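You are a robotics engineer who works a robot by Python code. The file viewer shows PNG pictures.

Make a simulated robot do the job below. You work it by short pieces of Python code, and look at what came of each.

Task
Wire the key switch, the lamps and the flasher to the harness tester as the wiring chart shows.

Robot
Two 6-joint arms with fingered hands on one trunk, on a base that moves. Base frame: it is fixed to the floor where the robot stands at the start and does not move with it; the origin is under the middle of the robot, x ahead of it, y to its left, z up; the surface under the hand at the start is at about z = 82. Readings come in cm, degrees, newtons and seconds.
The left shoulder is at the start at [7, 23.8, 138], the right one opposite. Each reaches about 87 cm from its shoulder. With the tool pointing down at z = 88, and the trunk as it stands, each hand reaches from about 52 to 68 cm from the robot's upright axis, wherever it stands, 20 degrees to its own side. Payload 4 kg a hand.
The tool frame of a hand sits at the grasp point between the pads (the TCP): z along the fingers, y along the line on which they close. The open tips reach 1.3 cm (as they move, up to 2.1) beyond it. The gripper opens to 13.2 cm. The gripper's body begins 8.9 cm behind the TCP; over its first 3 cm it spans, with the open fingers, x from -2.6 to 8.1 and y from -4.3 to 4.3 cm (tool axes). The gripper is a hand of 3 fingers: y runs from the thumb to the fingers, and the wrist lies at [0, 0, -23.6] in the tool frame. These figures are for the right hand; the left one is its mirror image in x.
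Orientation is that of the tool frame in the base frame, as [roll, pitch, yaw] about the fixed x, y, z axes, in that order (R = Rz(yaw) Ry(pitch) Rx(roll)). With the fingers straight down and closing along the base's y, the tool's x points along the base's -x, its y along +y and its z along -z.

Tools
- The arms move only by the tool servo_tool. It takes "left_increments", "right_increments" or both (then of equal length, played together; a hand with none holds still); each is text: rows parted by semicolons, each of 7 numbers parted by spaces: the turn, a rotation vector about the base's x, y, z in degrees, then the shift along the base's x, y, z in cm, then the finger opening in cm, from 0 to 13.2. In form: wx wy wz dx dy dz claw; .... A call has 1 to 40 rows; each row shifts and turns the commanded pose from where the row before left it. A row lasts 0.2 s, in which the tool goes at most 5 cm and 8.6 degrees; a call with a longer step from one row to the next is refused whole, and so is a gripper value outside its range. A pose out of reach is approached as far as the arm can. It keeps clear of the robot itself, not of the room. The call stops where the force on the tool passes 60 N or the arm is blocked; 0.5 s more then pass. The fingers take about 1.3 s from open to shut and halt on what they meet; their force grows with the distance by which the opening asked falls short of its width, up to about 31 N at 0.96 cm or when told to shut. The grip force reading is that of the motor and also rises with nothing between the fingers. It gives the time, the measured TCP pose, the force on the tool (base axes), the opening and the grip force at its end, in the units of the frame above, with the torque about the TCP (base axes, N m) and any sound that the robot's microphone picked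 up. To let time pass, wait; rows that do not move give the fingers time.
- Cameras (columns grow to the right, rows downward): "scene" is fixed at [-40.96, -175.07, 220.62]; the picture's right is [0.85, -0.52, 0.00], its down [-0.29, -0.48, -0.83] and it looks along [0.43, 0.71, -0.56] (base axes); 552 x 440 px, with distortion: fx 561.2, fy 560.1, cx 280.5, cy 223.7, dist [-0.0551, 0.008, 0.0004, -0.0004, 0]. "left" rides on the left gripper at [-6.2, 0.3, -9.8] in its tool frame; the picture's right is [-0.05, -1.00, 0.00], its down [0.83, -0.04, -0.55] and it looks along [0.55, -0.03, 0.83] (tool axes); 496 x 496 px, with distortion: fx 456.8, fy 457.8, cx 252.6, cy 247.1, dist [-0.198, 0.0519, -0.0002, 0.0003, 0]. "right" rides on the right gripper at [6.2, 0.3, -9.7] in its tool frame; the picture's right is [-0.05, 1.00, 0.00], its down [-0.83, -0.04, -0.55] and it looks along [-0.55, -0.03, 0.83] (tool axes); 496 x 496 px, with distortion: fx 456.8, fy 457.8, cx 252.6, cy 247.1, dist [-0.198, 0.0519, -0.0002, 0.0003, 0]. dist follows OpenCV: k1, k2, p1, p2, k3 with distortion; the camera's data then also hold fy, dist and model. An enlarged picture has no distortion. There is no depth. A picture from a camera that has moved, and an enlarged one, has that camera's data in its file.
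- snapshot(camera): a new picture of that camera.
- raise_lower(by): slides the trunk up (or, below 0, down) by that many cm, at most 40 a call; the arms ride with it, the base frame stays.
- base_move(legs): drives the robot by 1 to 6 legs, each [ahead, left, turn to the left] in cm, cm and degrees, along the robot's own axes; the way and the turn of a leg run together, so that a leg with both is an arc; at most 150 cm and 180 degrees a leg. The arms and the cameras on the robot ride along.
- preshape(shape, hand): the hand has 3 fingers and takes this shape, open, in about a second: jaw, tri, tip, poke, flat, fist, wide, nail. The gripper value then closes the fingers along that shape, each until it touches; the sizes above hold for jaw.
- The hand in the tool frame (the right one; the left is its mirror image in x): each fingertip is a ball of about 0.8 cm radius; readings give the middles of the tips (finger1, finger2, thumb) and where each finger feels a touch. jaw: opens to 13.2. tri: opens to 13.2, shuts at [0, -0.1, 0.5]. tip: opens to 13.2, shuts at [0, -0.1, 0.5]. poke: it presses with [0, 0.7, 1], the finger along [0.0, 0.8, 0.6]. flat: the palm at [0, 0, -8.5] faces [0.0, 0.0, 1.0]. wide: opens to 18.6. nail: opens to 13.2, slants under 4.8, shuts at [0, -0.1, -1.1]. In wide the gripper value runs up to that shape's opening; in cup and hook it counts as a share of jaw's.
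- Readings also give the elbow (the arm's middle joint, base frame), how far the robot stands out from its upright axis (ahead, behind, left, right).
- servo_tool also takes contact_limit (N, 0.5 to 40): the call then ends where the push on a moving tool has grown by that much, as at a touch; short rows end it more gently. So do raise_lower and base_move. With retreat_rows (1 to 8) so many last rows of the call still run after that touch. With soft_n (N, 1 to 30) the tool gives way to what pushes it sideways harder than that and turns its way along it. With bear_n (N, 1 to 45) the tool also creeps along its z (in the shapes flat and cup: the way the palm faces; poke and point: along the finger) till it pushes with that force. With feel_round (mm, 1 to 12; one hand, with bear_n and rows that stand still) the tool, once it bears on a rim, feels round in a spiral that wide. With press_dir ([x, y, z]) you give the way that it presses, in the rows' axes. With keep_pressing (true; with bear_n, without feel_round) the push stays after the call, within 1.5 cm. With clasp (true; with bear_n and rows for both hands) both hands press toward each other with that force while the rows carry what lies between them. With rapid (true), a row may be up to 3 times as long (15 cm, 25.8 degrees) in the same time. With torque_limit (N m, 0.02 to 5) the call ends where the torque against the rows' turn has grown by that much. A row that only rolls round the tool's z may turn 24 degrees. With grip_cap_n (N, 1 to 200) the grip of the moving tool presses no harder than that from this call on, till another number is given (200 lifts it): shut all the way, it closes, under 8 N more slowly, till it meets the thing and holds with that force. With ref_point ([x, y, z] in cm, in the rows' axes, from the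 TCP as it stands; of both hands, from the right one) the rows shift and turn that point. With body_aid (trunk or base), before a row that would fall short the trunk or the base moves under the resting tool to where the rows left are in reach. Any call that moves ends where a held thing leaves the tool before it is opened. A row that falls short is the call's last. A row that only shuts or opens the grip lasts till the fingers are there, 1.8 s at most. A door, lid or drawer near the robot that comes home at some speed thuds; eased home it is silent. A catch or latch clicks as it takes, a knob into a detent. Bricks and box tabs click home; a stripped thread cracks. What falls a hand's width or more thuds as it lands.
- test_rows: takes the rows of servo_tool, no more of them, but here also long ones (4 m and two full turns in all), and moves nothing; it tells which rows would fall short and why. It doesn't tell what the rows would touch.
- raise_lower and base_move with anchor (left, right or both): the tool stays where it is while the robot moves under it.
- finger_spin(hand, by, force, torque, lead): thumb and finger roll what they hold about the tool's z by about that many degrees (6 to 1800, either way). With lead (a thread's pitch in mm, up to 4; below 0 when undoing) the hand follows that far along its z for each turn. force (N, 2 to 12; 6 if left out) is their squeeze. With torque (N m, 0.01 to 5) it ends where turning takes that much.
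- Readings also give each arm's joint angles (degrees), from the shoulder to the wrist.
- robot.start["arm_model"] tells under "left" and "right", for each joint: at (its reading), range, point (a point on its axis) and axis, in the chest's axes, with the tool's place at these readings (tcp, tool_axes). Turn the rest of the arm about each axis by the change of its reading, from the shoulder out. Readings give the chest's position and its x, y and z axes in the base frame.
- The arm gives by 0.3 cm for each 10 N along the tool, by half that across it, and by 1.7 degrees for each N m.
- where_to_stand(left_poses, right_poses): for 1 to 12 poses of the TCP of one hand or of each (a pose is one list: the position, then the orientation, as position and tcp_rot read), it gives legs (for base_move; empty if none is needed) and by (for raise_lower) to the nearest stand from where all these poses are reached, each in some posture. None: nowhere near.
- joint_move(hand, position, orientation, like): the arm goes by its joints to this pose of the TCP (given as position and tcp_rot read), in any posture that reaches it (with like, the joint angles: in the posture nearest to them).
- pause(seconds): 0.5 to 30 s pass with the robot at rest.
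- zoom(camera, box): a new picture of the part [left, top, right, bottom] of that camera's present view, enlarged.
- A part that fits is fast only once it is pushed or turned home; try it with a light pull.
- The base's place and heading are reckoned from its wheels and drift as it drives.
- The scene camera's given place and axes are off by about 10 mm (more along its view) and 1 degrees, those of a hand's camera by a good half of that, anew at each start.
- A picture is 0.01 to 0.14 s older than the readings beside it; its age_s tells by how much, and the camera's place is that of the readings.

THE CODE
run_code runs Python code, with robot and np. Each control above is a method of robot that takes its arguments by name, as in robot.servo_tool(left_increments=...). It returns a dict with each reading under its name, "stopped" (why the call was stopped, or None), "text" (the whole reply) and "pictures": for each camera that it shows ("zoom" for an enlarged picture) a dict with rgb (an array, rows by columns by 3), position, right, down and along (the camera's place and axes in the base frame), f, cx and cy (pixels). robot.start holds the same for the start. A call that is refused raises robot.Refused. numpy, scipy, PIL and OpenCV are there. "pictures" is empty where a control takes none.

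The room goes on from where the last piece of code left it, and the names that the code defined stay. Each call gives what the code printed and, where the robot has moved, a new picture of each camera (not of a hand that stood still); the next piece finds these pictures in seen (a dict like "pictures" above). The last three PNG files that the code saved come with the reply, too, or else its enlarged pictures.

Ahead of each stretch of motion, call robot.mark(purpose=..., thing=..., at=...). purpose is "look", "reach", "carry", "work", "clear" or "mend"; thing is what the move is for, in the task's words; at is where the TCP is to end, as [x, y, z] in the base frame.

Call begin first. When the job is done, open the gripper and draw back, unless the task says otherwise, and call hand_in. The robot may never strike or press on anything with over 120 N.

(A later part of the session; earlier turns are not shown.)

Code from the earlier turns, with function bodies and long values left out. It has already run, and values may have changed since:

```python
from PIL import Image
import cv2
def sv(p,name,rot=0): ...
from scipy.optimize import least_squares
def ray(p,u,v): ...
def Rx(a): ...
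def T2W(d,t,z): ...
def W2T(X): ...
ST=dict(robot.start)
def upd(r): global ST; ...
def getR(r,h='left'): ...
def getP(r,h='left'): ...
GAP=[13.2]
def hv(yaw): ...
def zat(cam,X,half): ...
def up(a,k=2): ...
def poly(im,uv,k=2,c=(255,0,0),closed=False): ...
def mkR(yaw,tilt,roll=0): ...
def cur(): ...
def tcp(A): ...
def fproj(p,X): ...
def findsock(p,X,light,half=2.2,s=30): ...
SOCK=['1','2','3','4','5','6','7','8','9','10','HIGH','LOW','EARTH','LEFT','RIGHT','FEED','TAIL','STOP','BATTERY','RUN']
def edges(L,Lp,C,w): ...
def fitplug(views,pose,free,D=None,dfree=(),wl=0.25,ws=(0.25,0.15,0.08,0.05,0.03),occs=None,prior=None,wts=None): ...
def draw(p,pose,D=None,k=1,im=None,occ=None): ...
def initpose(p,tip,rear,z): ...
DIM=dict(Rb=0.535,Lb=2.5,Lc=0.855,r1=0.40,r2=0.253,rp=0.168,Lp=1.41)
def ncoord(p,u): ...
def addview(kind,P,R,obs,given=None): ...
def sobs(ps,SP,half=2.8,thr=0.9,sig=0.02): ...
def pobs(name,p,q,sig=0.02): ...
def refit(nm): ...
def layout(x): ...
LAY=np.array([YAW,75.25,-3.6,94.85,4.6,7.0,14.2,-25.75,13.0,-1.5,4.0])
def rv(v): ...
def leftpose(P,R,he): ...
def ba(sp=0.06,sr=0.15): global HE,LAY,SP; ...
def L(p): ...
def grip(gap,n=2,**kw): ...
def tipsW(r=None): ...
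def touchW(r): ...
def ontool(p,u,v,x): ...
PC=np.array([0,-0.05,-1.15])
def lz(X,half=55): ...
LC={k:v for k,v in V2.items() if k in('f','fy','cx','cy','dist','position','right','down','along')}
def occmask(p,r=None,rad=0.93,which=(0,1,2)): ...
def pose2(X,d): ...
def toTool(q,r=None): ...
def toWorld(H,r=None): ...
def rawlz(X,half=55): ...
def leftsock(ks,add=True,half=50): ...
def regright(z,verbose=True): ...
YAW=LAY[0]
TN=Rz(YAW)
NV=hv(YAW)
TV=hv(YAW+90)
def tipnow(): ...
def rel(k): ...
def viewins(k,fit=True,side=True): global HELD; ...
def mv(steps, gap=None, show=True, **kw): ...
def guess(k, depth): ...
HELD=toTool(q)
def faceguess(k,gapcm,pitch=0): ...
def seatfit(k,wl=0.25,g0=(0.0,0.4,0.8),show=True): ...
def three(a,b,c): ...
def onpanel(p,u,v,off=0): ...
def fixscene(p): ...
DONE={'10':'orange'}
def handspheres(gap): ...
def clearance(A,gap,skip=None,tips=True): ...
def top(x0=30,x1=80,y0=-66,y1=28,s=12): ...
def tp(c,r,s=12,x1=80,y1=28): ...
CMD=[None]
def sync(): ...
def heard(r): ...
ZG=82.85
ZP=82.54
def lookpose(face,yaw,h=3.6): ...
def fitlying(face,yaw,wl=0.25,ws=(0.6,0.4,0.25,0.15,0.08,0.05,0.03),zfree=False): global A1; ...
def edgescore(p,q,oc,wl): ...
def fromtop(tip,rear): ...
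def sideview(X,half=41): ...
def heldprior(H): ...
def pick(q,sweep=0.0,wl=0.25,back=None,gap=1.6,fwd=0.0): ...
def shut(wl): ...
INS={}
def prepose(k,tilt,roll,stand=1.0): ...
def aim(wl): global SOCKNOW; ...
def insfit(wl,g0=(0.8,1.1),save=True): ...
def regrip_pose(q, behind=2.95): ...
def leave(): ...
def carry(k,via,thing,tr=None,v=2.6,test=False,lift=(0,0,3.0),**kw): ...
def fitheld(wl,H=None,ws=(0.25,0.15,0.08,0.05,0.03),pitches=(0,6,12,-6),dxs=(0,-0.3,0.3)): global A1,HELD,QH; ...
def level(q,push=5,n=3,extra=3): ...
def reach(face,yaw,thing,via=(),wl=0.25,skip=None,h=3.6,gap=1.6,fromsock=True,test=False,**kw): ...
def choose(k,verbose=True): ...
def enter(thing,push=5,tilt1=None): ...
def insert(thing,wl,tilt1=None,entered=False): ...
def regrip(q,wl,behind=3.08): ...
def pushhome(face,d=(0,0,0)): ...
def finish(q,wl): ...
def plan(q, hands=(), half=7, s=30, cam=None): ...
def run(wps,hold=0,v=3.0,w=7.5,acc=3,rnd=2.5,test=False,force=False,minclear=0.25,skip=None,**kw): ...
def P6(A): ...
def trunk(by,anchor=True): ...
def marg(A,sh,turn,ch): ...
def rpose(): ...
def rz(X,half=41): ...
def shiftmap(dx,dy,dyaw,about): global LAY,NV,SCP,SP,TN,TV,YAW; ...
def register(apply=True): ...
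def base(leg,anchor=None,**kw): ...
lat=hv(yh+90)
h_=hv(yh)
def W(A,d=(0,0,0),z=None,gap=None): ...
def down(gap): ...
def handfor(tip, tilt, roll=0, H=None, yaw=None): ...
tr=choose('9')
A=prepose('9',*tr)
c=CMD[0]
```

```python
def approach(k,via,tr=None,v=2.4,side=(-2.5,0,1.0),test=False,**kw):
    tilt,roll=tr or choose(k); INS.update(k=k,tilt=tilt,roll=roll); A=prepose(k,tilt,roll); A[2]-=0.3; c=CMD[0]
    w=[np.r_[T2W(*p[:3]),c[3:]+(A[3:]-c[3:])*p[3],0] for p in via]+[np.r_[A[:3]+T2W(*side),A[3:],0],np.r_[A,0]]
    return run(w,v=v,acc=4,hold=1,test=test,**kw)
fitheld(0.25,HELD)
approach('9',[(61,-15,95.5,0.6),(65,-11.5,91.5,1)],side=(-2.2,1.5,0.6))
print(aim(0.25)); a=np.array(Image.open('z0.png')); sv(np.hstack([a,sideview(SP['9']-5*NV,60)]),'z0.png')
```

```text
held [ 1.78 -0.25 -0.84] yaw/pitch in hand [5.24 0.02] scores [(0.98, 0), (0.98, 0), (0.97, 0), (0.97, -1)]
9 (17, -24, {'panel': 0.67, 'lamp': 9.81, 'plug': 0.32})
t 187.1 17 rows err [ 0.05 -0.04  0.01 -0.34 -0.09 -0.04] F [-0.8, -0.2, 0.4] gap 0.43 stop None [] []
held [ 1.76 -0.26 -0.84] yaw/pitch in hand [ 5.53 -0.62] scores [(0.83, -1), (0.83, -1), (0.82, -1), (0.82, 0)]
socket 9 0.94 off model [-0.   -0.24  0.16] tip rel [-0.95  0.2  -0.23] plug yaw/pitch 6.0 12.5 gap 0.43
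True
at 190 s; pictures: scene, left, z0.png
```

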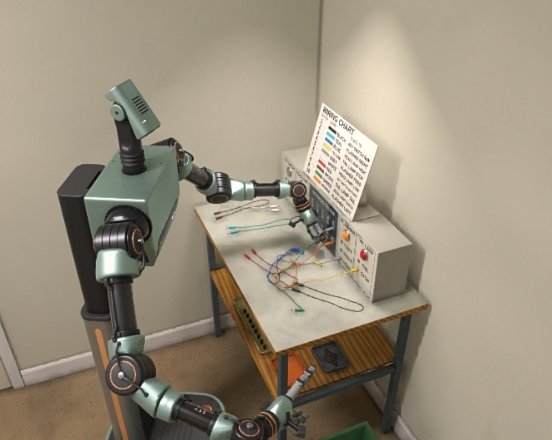

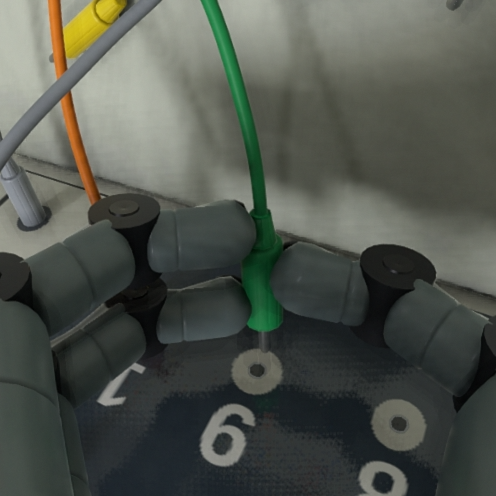

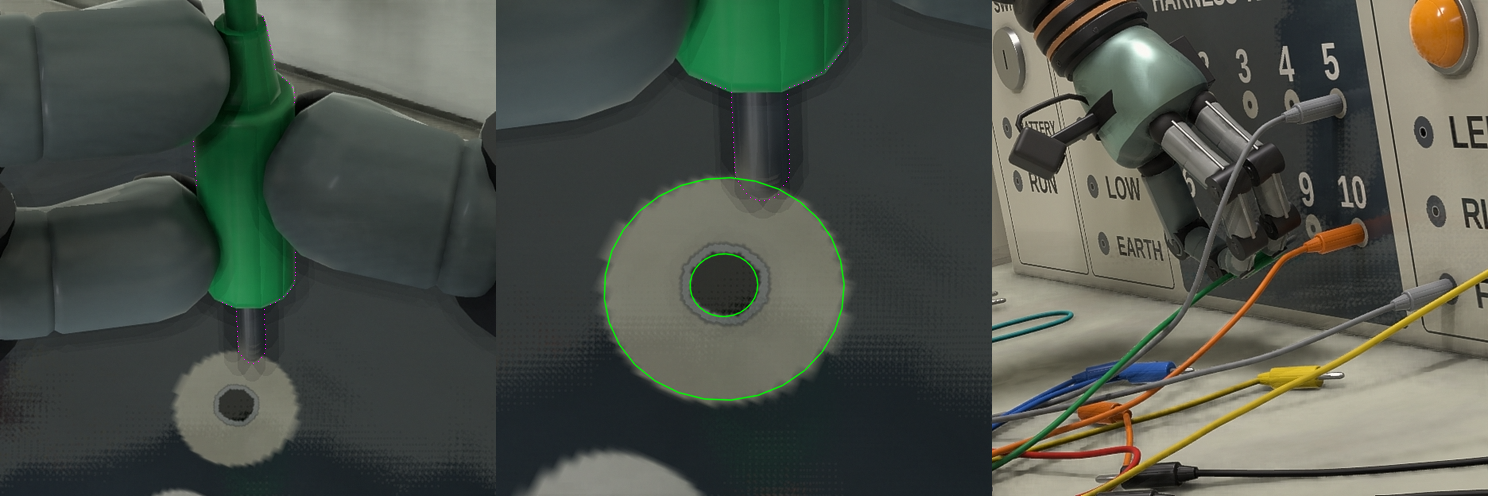

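```python
def locate(k):
    global SOCKNOW
    p=dict(LC); p['P']=getP(ST);p['R']=getR(ST); p=L(p); rays={}; sc0=0
    for kk in sorted(SOCK,key=lambda a:np.linalg.norm(SP[a]-SP[k]))[:7]:
        if kk in DONE or np.linalg.norm(SP[kk]-SP[k])>9: continue
        u=fproj(p,SP[kk])
        if u.min()<28 or u.max()>468: continue
        z=L(rawlz(SP[kk],55)); uu,s=findsock(z,SP[kk],kk.isdigit(),1.8)
        if kk==k: sc0=s
        if s>(0.7 if kk==k else 0.93): rays[kk]=ray(z,*uu)
    if not rays: SOCKNOW=SP[k].copy(); return 0
    f=lambda x:np.r_[np.ravel([np.cross(SP[a]+T2W(*x)-o,d)/0.02 for a,(o,d) in rays.items()]),x[0]/0.13,x[1:]/0.5]
    x=least_squares(f,np.zeros(3)).x; SOCKNOW=SP[k]+T2W(*x)
    if k in rays: o,d=rays[k]; SOCKNOW=o+d*((SOCKNOW-o)@NV)/(d@NV)
    print('sockets',list(rays),end=' '); return sc0
def aim(wl,refit=True):
    k=INS['k']; sync(); im,s=fitheld(wl,HELD); sc_=locate(k)
    print(round(sc_,2),'off model',W2T(SOCKNOW-SP[k]),'tip rel',W2T(tipnow()-SOCKNOW),'plug yaw/pitch',round(QH[3]-YAW,1),round(QH[4],1),'gap',ST['left_finger_gap'])
    b=lz((tipnow()+SOCKNOW)/2-0.9*NV,85); im2=draw(b,QH,occ=occmask(b))
    for rr in (0.78,0.22): poly(im2,fproj(b,np.array([SOCKNOW+rr*(np.cos(t)*TV+np.sin(t)*np.array([0,0,1])) for t in np.linspace(0,6.3,30)])),1,(0,255,0))
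    sv(np.hstack([im2,sideview(SP[k]-5*NV,60)]),'z0.png'); return sc_>0.8 and s>0.6
if aim(0.25): print(insert('green plug into tester 9',0.25))
```

```text
held [ 1.76 -0.26 -0.85] yaw/pitch in hand [ 5.5  -0.34] scores [(0.84, 0), (0.83, -1), (0.83, -1), (0.83, -1)]
sockets ['9', '8'] 0.94 off model [ 0.05 -0.25  0.13] tip rel [-1.01  0.21 -0.19] plug yaw/pitch 6.1 12.7 gap 0.43
mouth F [-0.71 -0.01  0.6 ] t 193.1 moved [-0.01  0.41  0.8 ] ytr [-14.21  19.72 -24.37] F [-3.54  0.67 -1.1 ] gap 0.37 gf 7.1 stop None []
face rel [-1.37  0.05 -0.09] yaw/pitch -0.4 0.5 score 0.85
t 194.7 moved [ 0.68 -0.02  0.07] ytr [-14.21  19.72 -24.37] F [-7.5   0.77 -0.4 ] gap 0.34 gf 6.6 stop None []
face rel [-0.79  0.04 -0.03] yaw/pitch 0.8 0.9 score 0.69
face rel [-0.71  0.07 -0.03] yaw/pitch 0.8 0.5 score 0.94
todo [ 0.13 -0.03 -0.11]
thumb rel [-3.96  1.09 -0.24] -> [-3.38  1.12 -0.59] F [-21.44   1.25   0.2 ] ['heard: snap']
True
at 200 s; pictures: scene, right, left, z0.png
```

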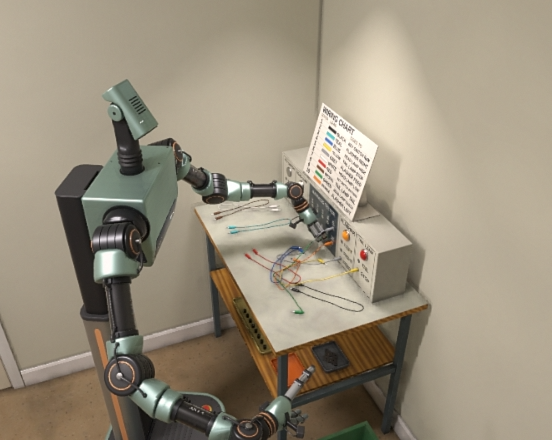

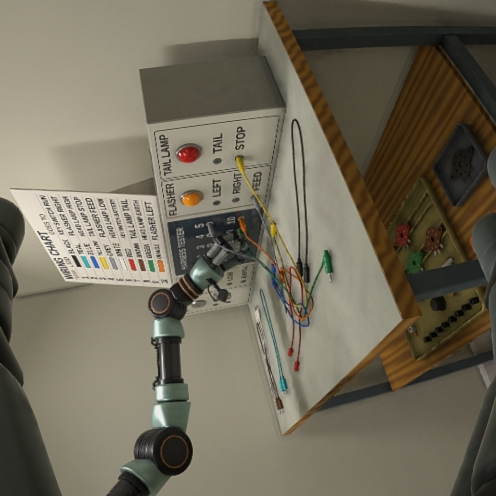

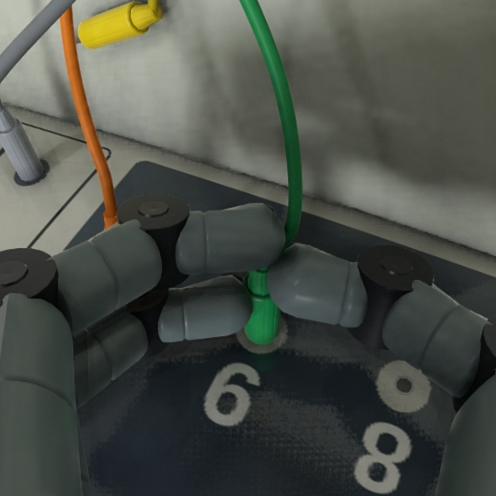

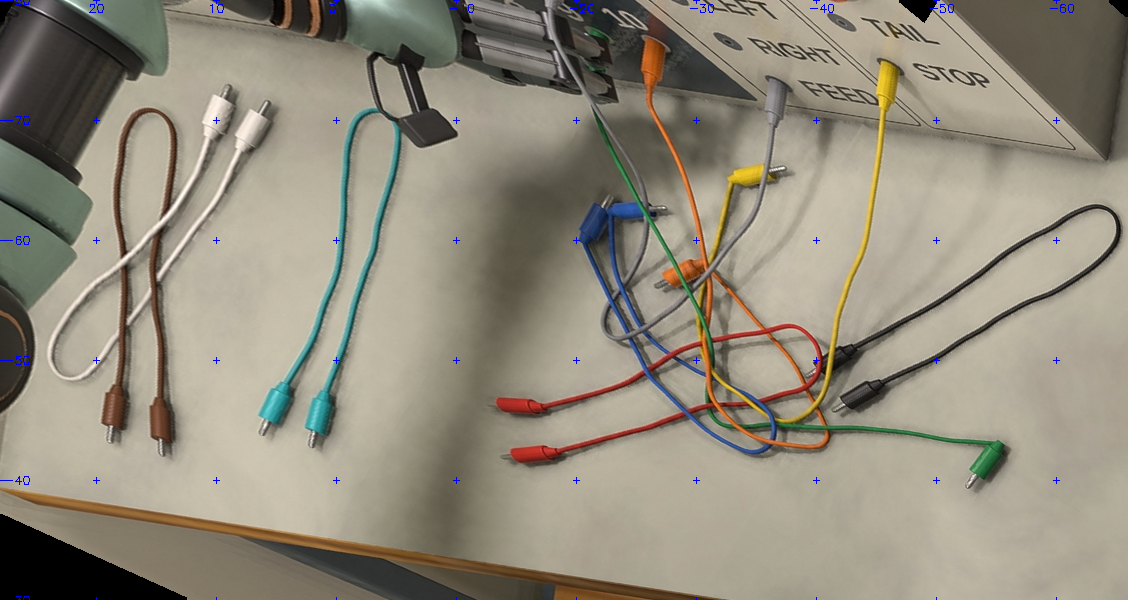

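```python
z=zat('scene',[52,-30,82.6],30); sv(up(z['rgb']),'z0.png')
sv(up(np.rot90(rz([52,-30,83],42)['rgb'],-1).copy())[150:850],'z1.png')
```

```text
at 200 s; pictures: z0.png, z1.png
```

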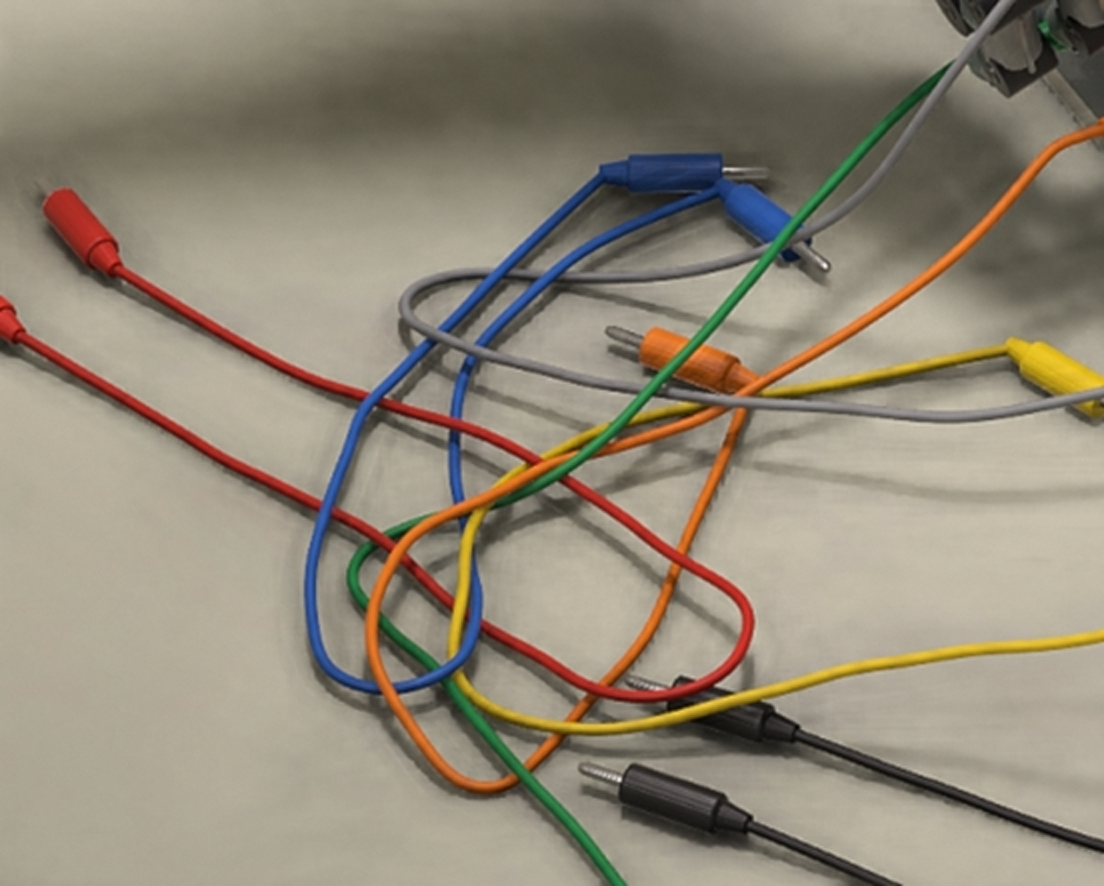

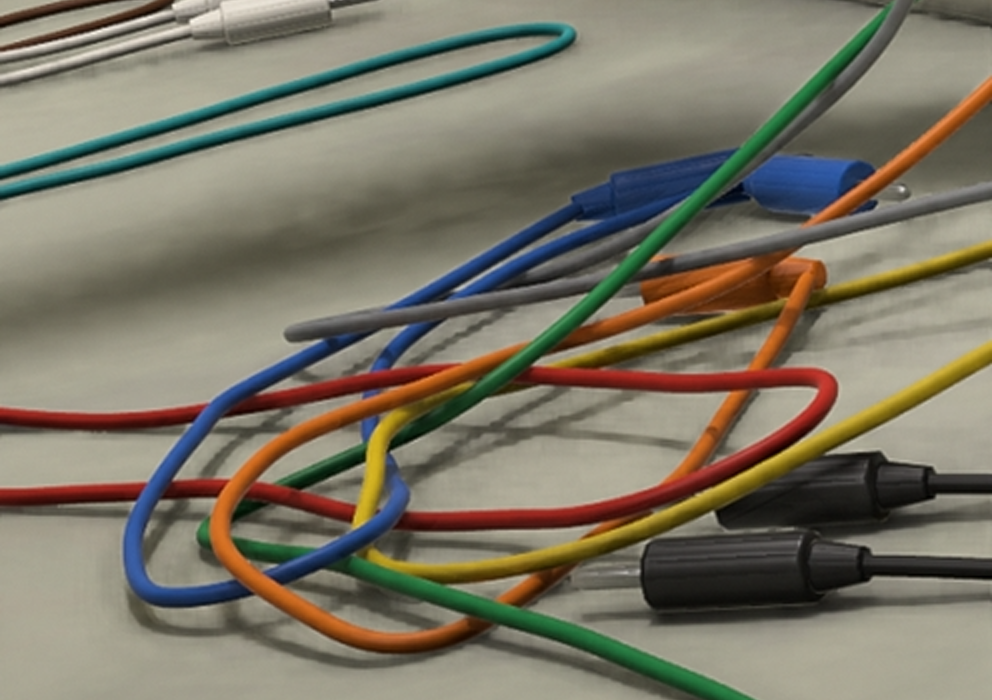

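```python
face,yaw=fromtop((788,170),(729,181)); print(W2T(face),yaw-YAW)
yh=YAW-86; LP=np.r_[T2W(66.5,W2T(face)[1]+1.5,90.5),yh,0,8,1.9]
w=leave()+[np.r_[T2W(63,-13,98),-35,8,-5,1.9],np.r_[T2W(63,-22,97),-80,0,5,1.9],LP]
robot.mark(purpose='reach',thing='yellow lead, second plug',at=list(tcp(np.r_[face[:2]-1.6*hv(yaw)[:2],ZG,yh,0,0]).round(1)))
run(w,skip='9',hold=1)
q=fitlying(face,yaw); print(W2T(q[:3]),q[3]-YAW)
sv(np.hstack([draw(A1,q,occ=occmask(A1)),sideview(T2W(69,-22,89),60)]),'z0.png')
```

```text
[ 70.3  -25.75  82.54] -70.67111478224933
t 204.1 19 rows err [ 0.29 -0.08  0.47 -0.33  0.71 -0.  ] F [-0.7, -0.2, 0.2] gap 1.82 stop None [] []
lying [ 65.82 -36.57  82.54 -77.01   0.  ] score 0.67 free fit [ 65.73 -36.39  82.87 -76.78  -0.34] 0.69
[ 70.62 -26.11  82.54] -68.24634249110139
at 204 s; pictures: scene, left, z0.png
```

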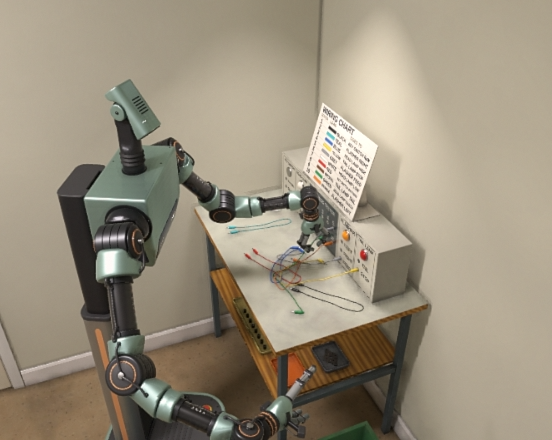

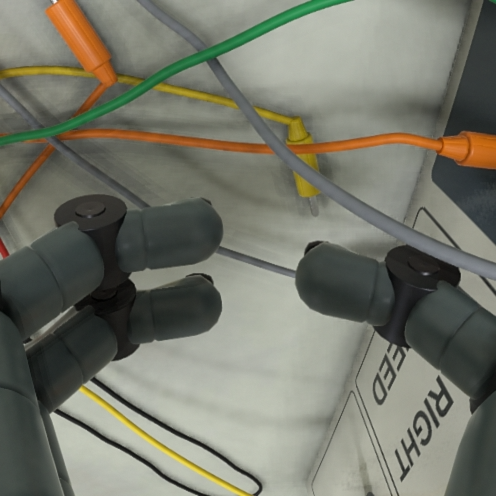

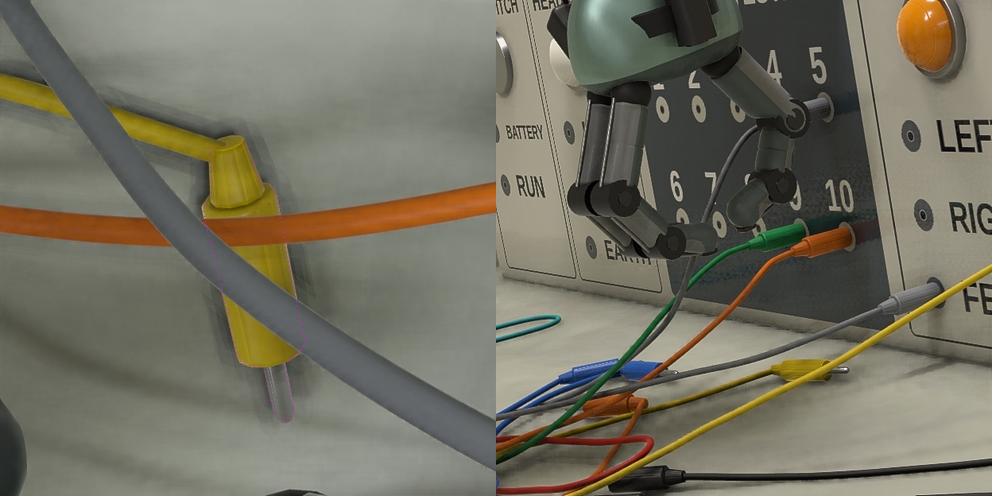

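```python
yh=YAW-85
for d_,roll,gp in ((69.55,10,1.9),(69.35,10,1.9),(69.55,12,1.7),(69.4,12,1.7),(67.3,0,1.7),(68,3,1.7)):
    print(d_,roll,gp,[{k:round(float(v),2) for k,v in clearance(np.r_[T2W(d_,-24.5,z_),yh,0,roll],gp).items() if k!='lamp'} for z_ in (83.2,85,88)])
print(LAY[1],W2T(SP['10']),W2T(SP['FEED']))
```

```text
69.55 10 1.9 [{'panel': 0.34, 'plug': 1.09}, {'panel': 0.34, 'plug': 1.1}, {'panel': 0.34, 'plug': 1.47}]
69.35 10 1.9 [{'panel': 0.54, 'plug': 1.1}, {'panel': 0.54, 'plug': 1.1}, {'panel': 0.54, 'plug': 1.52}]
69.55 12 1.7 [{'panel': 0.57, 'plug': 1.09}, {'panel': 0.57, 'plug': 1.14}, {'panel': 0.57, 'plug': 1.56}]
69.4 12 1.7 [{'panel': 0.72, 'plug': 1.08}, {'panel': 0.72, 'plug': 1.15}, {'panel': 0.72, 'plug': 1.59}]
67.3 0 1.7 [{'panel': 1.99, 'plug': 1.39}, {'panel': 1.99, 'plug': 1.2}, {'panel': 1.99, 'plug': 1.8}]
68 3 1.7 [{'panel': 1.48, 'plug': 1.29}, {'panel': 1.48, 'plug': 1.13}, {'panel': 1.48, 'plug': 1.68}]
75.72967198611481 [ 75.73 -21.37  88.09] [ 75.73 -28.76  85.59]
at 204 s; pictures: none, as the robot has not moved
```

```python
sync()
r=run([np.r_[T2W(68.6,-24.6,87.5),yh,0,11,1.9],np.r_[T2W(69.45,-24.6,85),yh,0,11,1.9]],v=1.2,acc=2,rnd=1.0)
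r=run([np.r_[T2W(69.5,-24.6,83.22),yh,0,11,1.9]],v=0.45,acc=1,contact_limit=5)
print(tipsW()[:,2],r.get('left_touch'))
if not r['stopped']:
    r=run([np.r_[T2W(68.4,-24.6,83.08),yh,0,5,1.9],np.r_[T2W(67.3,-24.6,83.0),yh,0,0,1.9]],v=0.5,w=3,acc=1,rnd=0.5,hold=1)
c=cur(); q=fitlying(c[:3]+1.5*hv(yh)+0.4*hv(yh+90),yh+8); print(toTool(q),r.get('left_touch'))
sv(np.hstack([draw(A1,q,occ=occmask(A1)),sideview(T2W(69,-22,87),50)]),'z0.png')
```

```text
t 205.9 8 rows err [-0.08  0.02 -0.12 -0.09 -0.31 -0.1 ] F [0.3, 0.3, -0.8] gap 1.82 stop None [] []
t 207.6 5 rows err [-0.24 -0.06 -0.08 -0.09 -0.31 -0.1 ] F [-1.0, -0.3, 2.0] gap 1.8 stop None [] []
[82.81 82.79 83.54] [[-1.08, 1.78, -0.29], [1.24, 1.76, -0.25], None]
t 209.4 7 rows err [-0.07  0.08 -0.04 -0.03  0.1   0.  ] F [-0.6, 0.6, 0.6] gap 1.92 stop None [] []
lying [ 64.01 -36.07  82.54 -72.38   0.  ] score 0.41 free fit [ 64.   -35.96  82.7  -72.36  -0.23] 0.4
(array([ 1.48, -1.47, -0.73]), array([ 0.93, -0.37,  0.  ])) [None, [1.14, 1.5, -0.33], None]
at 209 s; pictures: scene, left, z0.png
```

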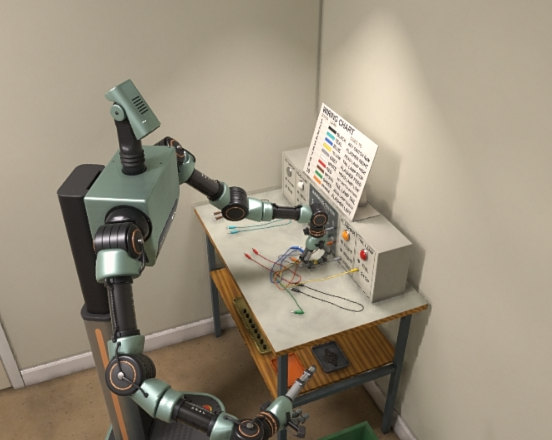

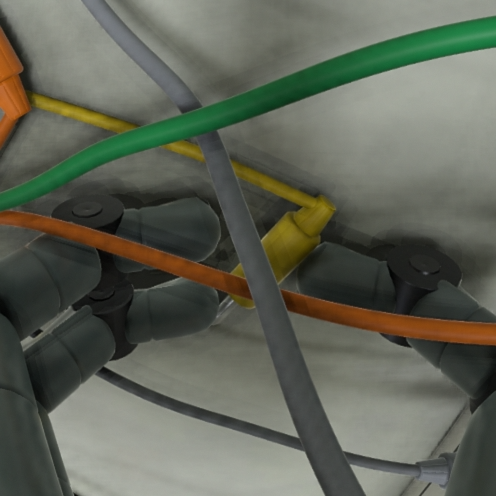

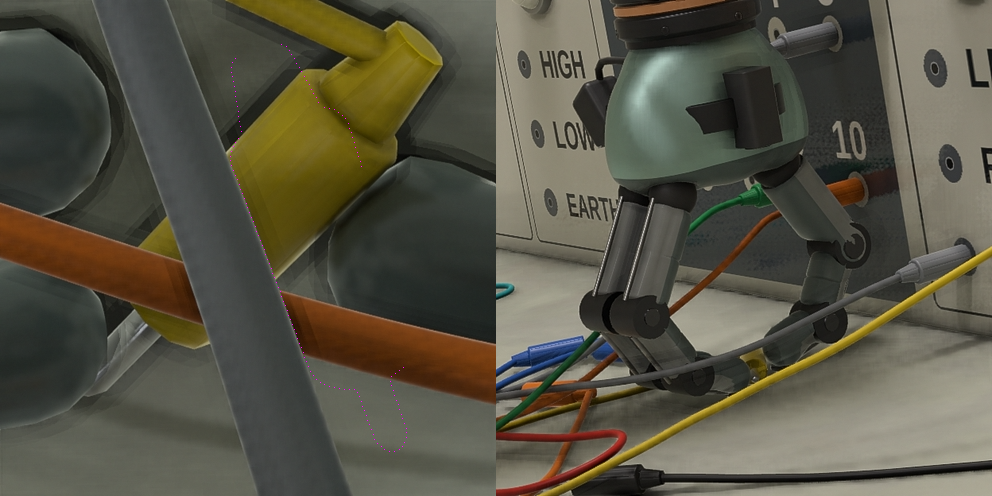

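```python
q0=initpose(A1,(82,395),(415,42),ZP+0.15)
oc=occmask(A1); m=np.zeros(oc.shape,np.uint8); cv2.line(m,(130,0),(305,495),1,105); cv2.line(m,(0,235),(495,380),1,75); oc=oc|(m>0)
q,_,e=fitplug([A1],q0,[0,1,2,3],occs=[oc],ws=(0.15,0.08,0.05,0.03)); H=toTool(q); print(q,H,np.degrees(np.arctan2(-H[1][1],H[1][0])),'centre',H[0]-1.25*H[1])
sv(draw(A1,q,occ=oc),'z0.png')
```

```text
[  62.17  -35.18   82.86 -128.3     0.  ] (array([ 0.73,  0.42, -1.05]), array([0.82, 0.57, 0.  ])) -34.496839155705125 centre [-0.3  -0.29 -1.05]
at 209 s; pictures: z0.png
```

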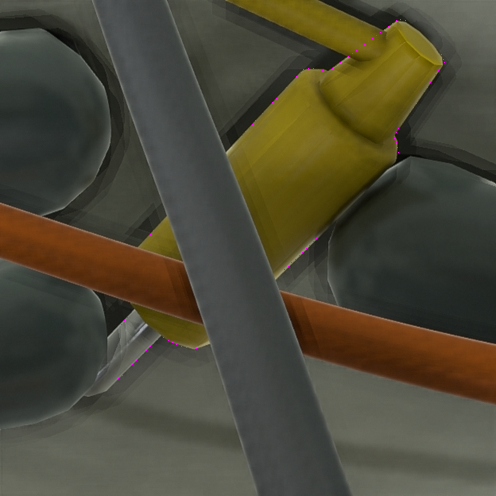

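```python
sync(); c=CMD[0]; h_=hv(c[3]); lat=hv(c[3]+90)
run([np.r_[c[:3]+0.1*lat,c[3]-2,0,0,3.0],np.r_[c[:3]-0.95*h_+0.25*lat,c[3]-6,0,0,3.0]],v=0.4,w=3,acc=1,rnd=0.3)
INS['colour']='yellow'
if down(3.0): print(shut(0.25))
```

```text
t 210.8 5 rows err [-0.02 -0.06 -0.1  -0.1  -0.   -0.2 ] F [-0.3, -0.2, -0.3] gap 3.15 stop None [] []
down: tips z [82.74 82.7  82.81] touch [[-1.22, 1.9, -0.3], [1.19, 1.85, -0.28], [-0.01, -2.37, -0.33]] F [-0.6, 1.0, 3.6]
shut: gap 1.44 gf 0.0 [[-1.16, 1.29, -1.16], [1.21, 1.24, -1.1], [0.0, -1.7, -1.19]]
held [ 1.54 -0.29 -0.81] yaw/pitch in hand [ 1.57 -2.24] scores [(0.31, -2), (0.28, -11), (0.28, -6), (0.23, -7)]
False
at 213 s; pictures: scene, left, z0.png
```

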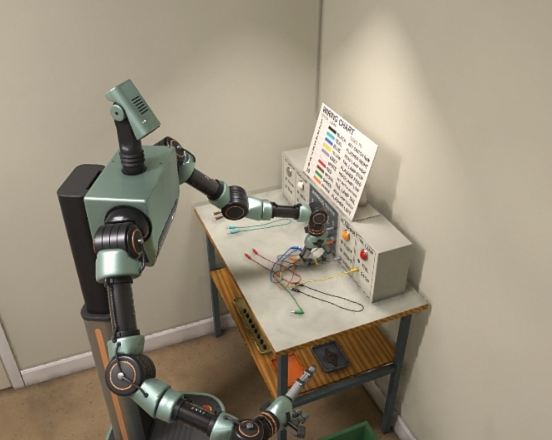

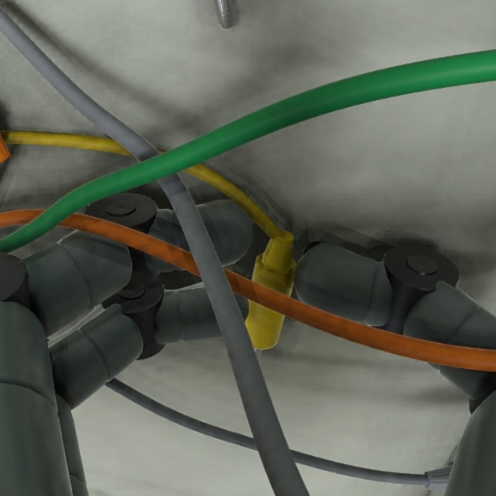

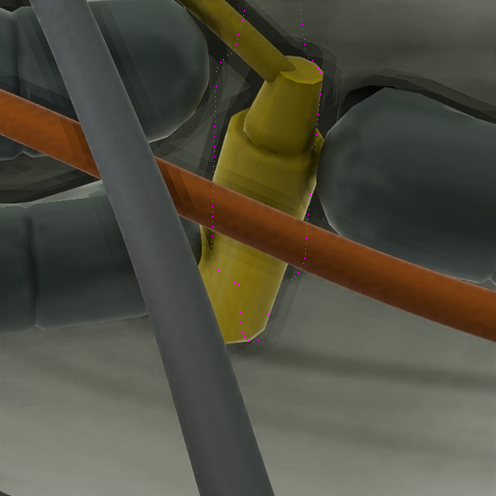

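```python
r=upd(robot.servo_tool(left_increments='0 0 0 0 0 0 0')); print(r['left_finger_gap'],r['left_gripper_force'],r['left_fingertips'],r.get('left_touch')); sync()
A1=lz(cur()[:3]+1.0*hv(cur()[3]),100); sv(A1['rgb'],'z0.png')
```

```text
0.23 5.0 [[-1.16, 0.42, -1.08], [1.27, 0.66, -1.09], [0.01, -1.59, -1.17]] [[-0.83, -0.15, -0.89], [1.13, 0.43, -0.72], [0.02, -0.85, -0.93]]
at 215 s; pictures: scene, left, z0.png
```

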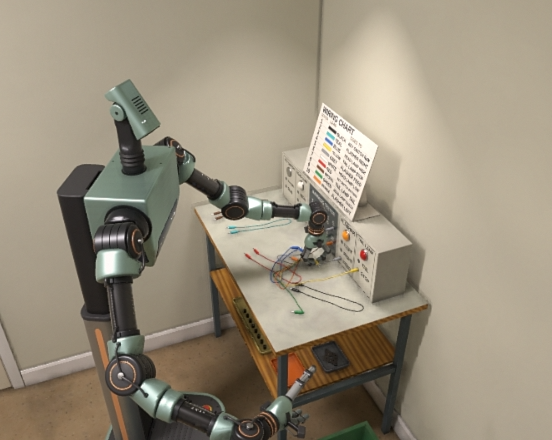

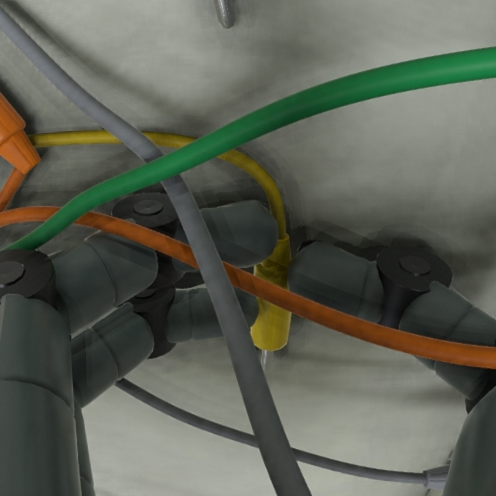

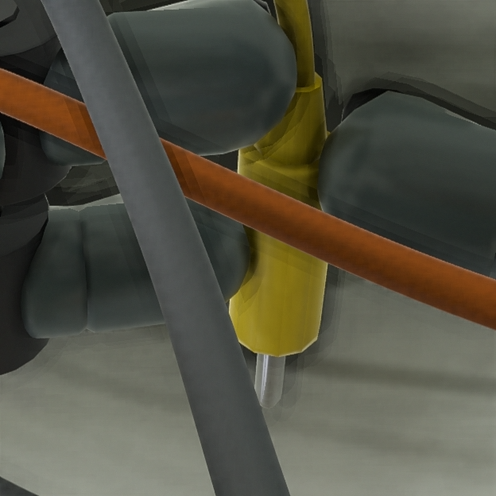

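```python
def shut(wl,n=3,H=None):
    r=upd(robot.servo_tool(left_increments=';'.join([f'0 0 0 0 0 0 0']*n),bear_n=3,grip_cap_n=5)); GAP[0]=0
    for _ in range(2):
        if r['left_gripper_force']<3.5: r=upd(robot.servo_tool(left_increments='0 0 0 0 0 0 0'))
    sync(); print('shut: gap',r['left_finger_gap'],'gf',r['left_gripper_force'],r['left_fingertips'])
    im,s=fitheld(wl,H,pitches=(0,),dxs=(0,-0.35,0.35,-0.7,0.7)); sv(im,'z0.png'); return 0.55<r['left_finger_gap']<1.0 and s>0.6 and 1.25<HELD[0][0]<2.15
c=CMD[0]; h_=hv(c[3]); lat=hv(c[3]+90)
upd(robot.servo_tool(left_increments='0 0 0 0 0 0.1 1.5')); GAP[0]=1.5; sync(); c=CMD[0]
run([np.r_[c[:3]+0.68*h_+0.35*lat,c[3:],1.5]],v=0.5,acc=1)
if down(1.5): print(shut(0.25))
```

```text
t 216.3 3 rows err [0.01 0.07 0.04 0.   0.   0.  ] F [0.0, 0.0, 0.6] gap 1.57 stop None [] []
down: tips z [82.71 82.75 82.79] touch [[-1.26, 1.61, -0.33], [1.23, 1.51, -0.29], [0.03, -1.71, -0.3]] F [0.2, 0.4, 2.9]
shut: gap 0.59 gf 5.0 [[-1.26, 0.93, -1.13], [1.18, 1.03, -1.14], [-0.04, -1.18, -1.21]]
held [ 2.22 -0.38 -1.02] yaw/pitch in hand [9.01 0.48] scores [(0.88, 0), (0.88, 1), (0.88, 0), (0.64, -2)]
False
at 219 s; pictures: scene, left, z0.png
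```

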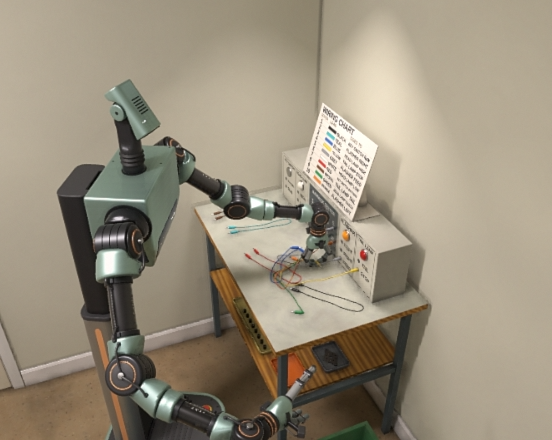

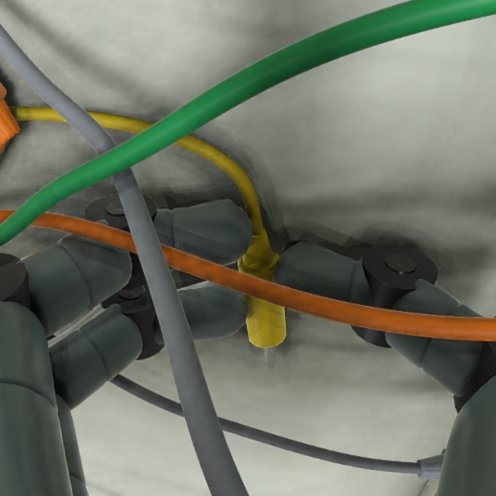

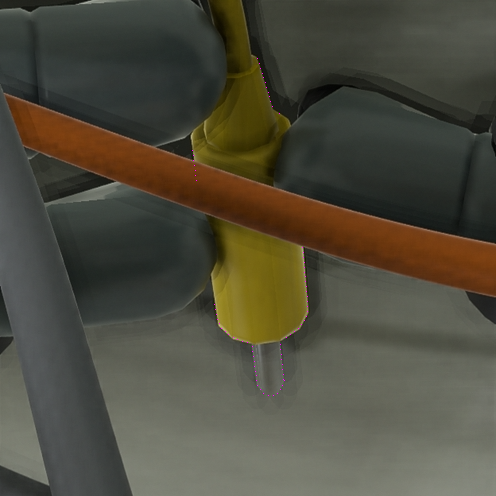

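```python
c=CMD[0]; p0=W2T(c[:3]); tr=choose('4')
robot.mark(purpose='carry',thing='yellow plug to tester 4',at=list(tcp(prepose('4',*tr)).round(1)))
approach('4',[(p0[0]-0.3,p0[1],88,0),(p0[0]-2,p0[1]+1,95,0.15),(64,-18,99,0.7),(66,-14,97,1)],tr=tr,side=(-2.2,1.0,0.6),grip_cap_n=8)
print(aim(0.25))
```

```text
4 (13, -18, {'panel': 0.43, 'lamp': 8.48, 'plug': 0.51})
t 223.8 23 rows err [-0.05  0.08 -0.03  0.09 -0.29  0.32] F [-0.4, -0.1, -0.5] gap 0.42 stop None [] []
held [ 2.28 -0.31 -1.24] yaw/pitch in hand [ 6.66 11.1 ] scores [(0.84, 11), (0.83, 10), (0.81, 9), (0.78, 2)]
sockets ['4', '3'] 0.87 off model [-0.01 -0.18  0.1 ] tip rel [-1.11  0.29  0.31] plug yaw/pitch 5.1 20.4 gap 0.42
True
at 224 s; pictures: scene, left, z0.png
```

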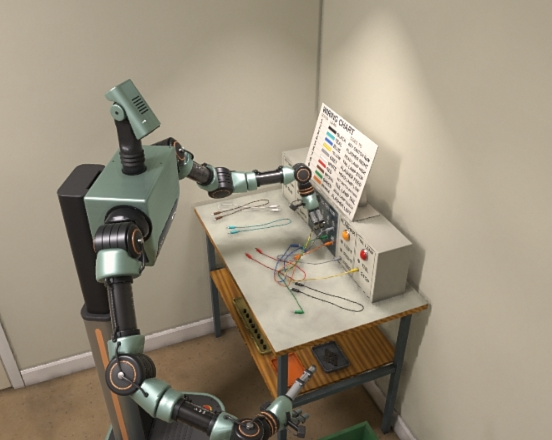

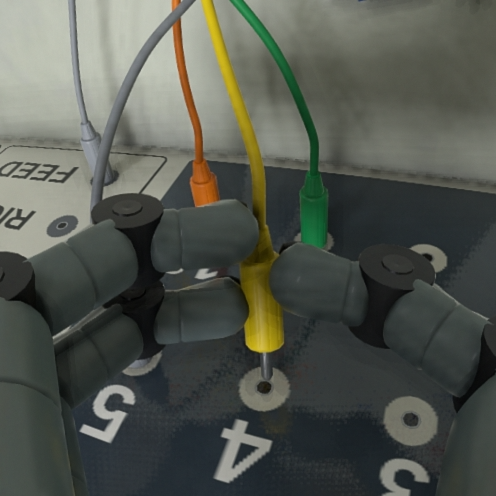

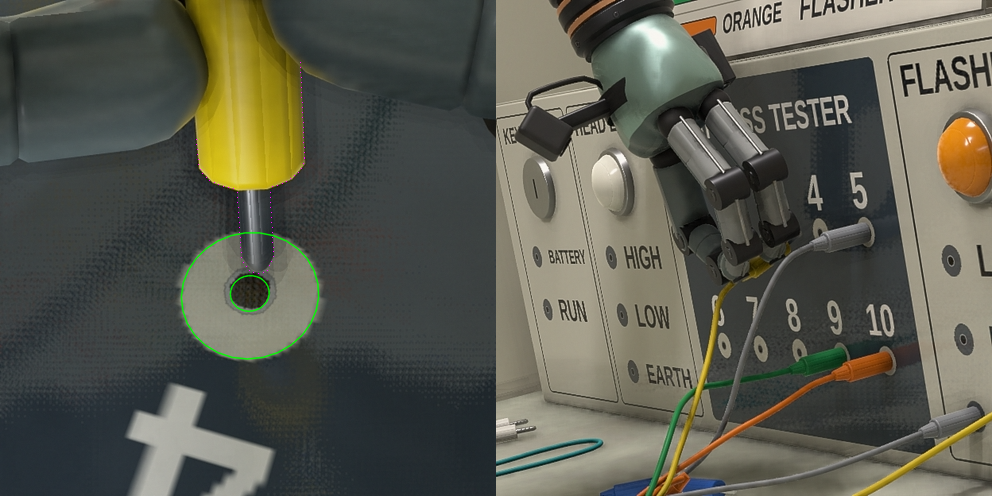

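```python
def enter(thing,push=5,tilt1=None):
    k=INS['k']; robot.mark(purpose='work',thing=thing,at=list((SP[k]-2.4*NV-[0,0,1]).round(1)))
    t1=tilt1 or INS['tilt']; c=cur(); A=handfor(SOCKNOW-0.3*NV+[0,0,0.07],t1,INS['roll'])
    if abs(A[3]-c[3])<1.5 and abs(A[4]-c[4])<1: A=np.r_[c[:3]+SOCKNOW-0.3*NV+[0,0,0.07]-tipnow(),c[3:]]
    a=np.r_[W2T(A[:3]-c[:3]),A[4]-c[4],A[5]-c[5],A[3]-c[3]]
    r=mv([a*0.35,a*0.4,a*0.25,(0.2,0,-0.03),(0.2,0,-0.02),(0.17,0,0)],contact_limit=3.5,show=False); f1=W2T(r['left_force'])
    d=TN.T@mkR(*A[3:])@HELD[1]; INS['lever']=HELD[0][0]+1.35; up_=INS['lever']*np.array([0,d[1],d[2]])+0.15*Rx(INS['roll'])@np.array([0,0,1.]); n=4 if d[2]<0.28 else 6
    print('mouth F',f1,end=' ')
    return mv([np.r_[up_/n,3/n]]*n+[(0,0,0)]*3,bear_n=push,press_dir=list(NV),grip_cap_n=7)
print(insert('yellow plug into tester 4',0.25,tilt1=9))
```

```text
mouth F [-2.73 -0.02 -1.3 ] t 227.8 moved [0.22 0.56 1.16] ytr [-15.55  12.02 -18.42] F [-3.66  0.75 -1.8 ] gap 0.34 gf 6.8 stop None []
face rel [-1.22  0.05 -0.02] yaw/pitch -2.1 0.6 score 0.88
t 228.9 moved [ 0.49  0.06 -0.03] ytr [-15.39  11.91 -18.32] F [-6.58 -0.   -1.1 ] gap 0.3 gf 7.1 stop None []
face rel [-0.99  0.12 -0.05] yaw/pitch -0.4 2.4 score 0.81
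face rel [-1.03 -0.11 -0.03] yaw/pitch 1.1 3.9 score 0.93
todo [ 0.21 -0.02 -0.37]
thumb rel [-4.07  0.85 -0.55] -> [-3.28  0.85 -0.32] F [-23.36   0.55   0.5 ] ['heard: snap']
True
at 234 s; pictures: scene, right, left, z0.png
```

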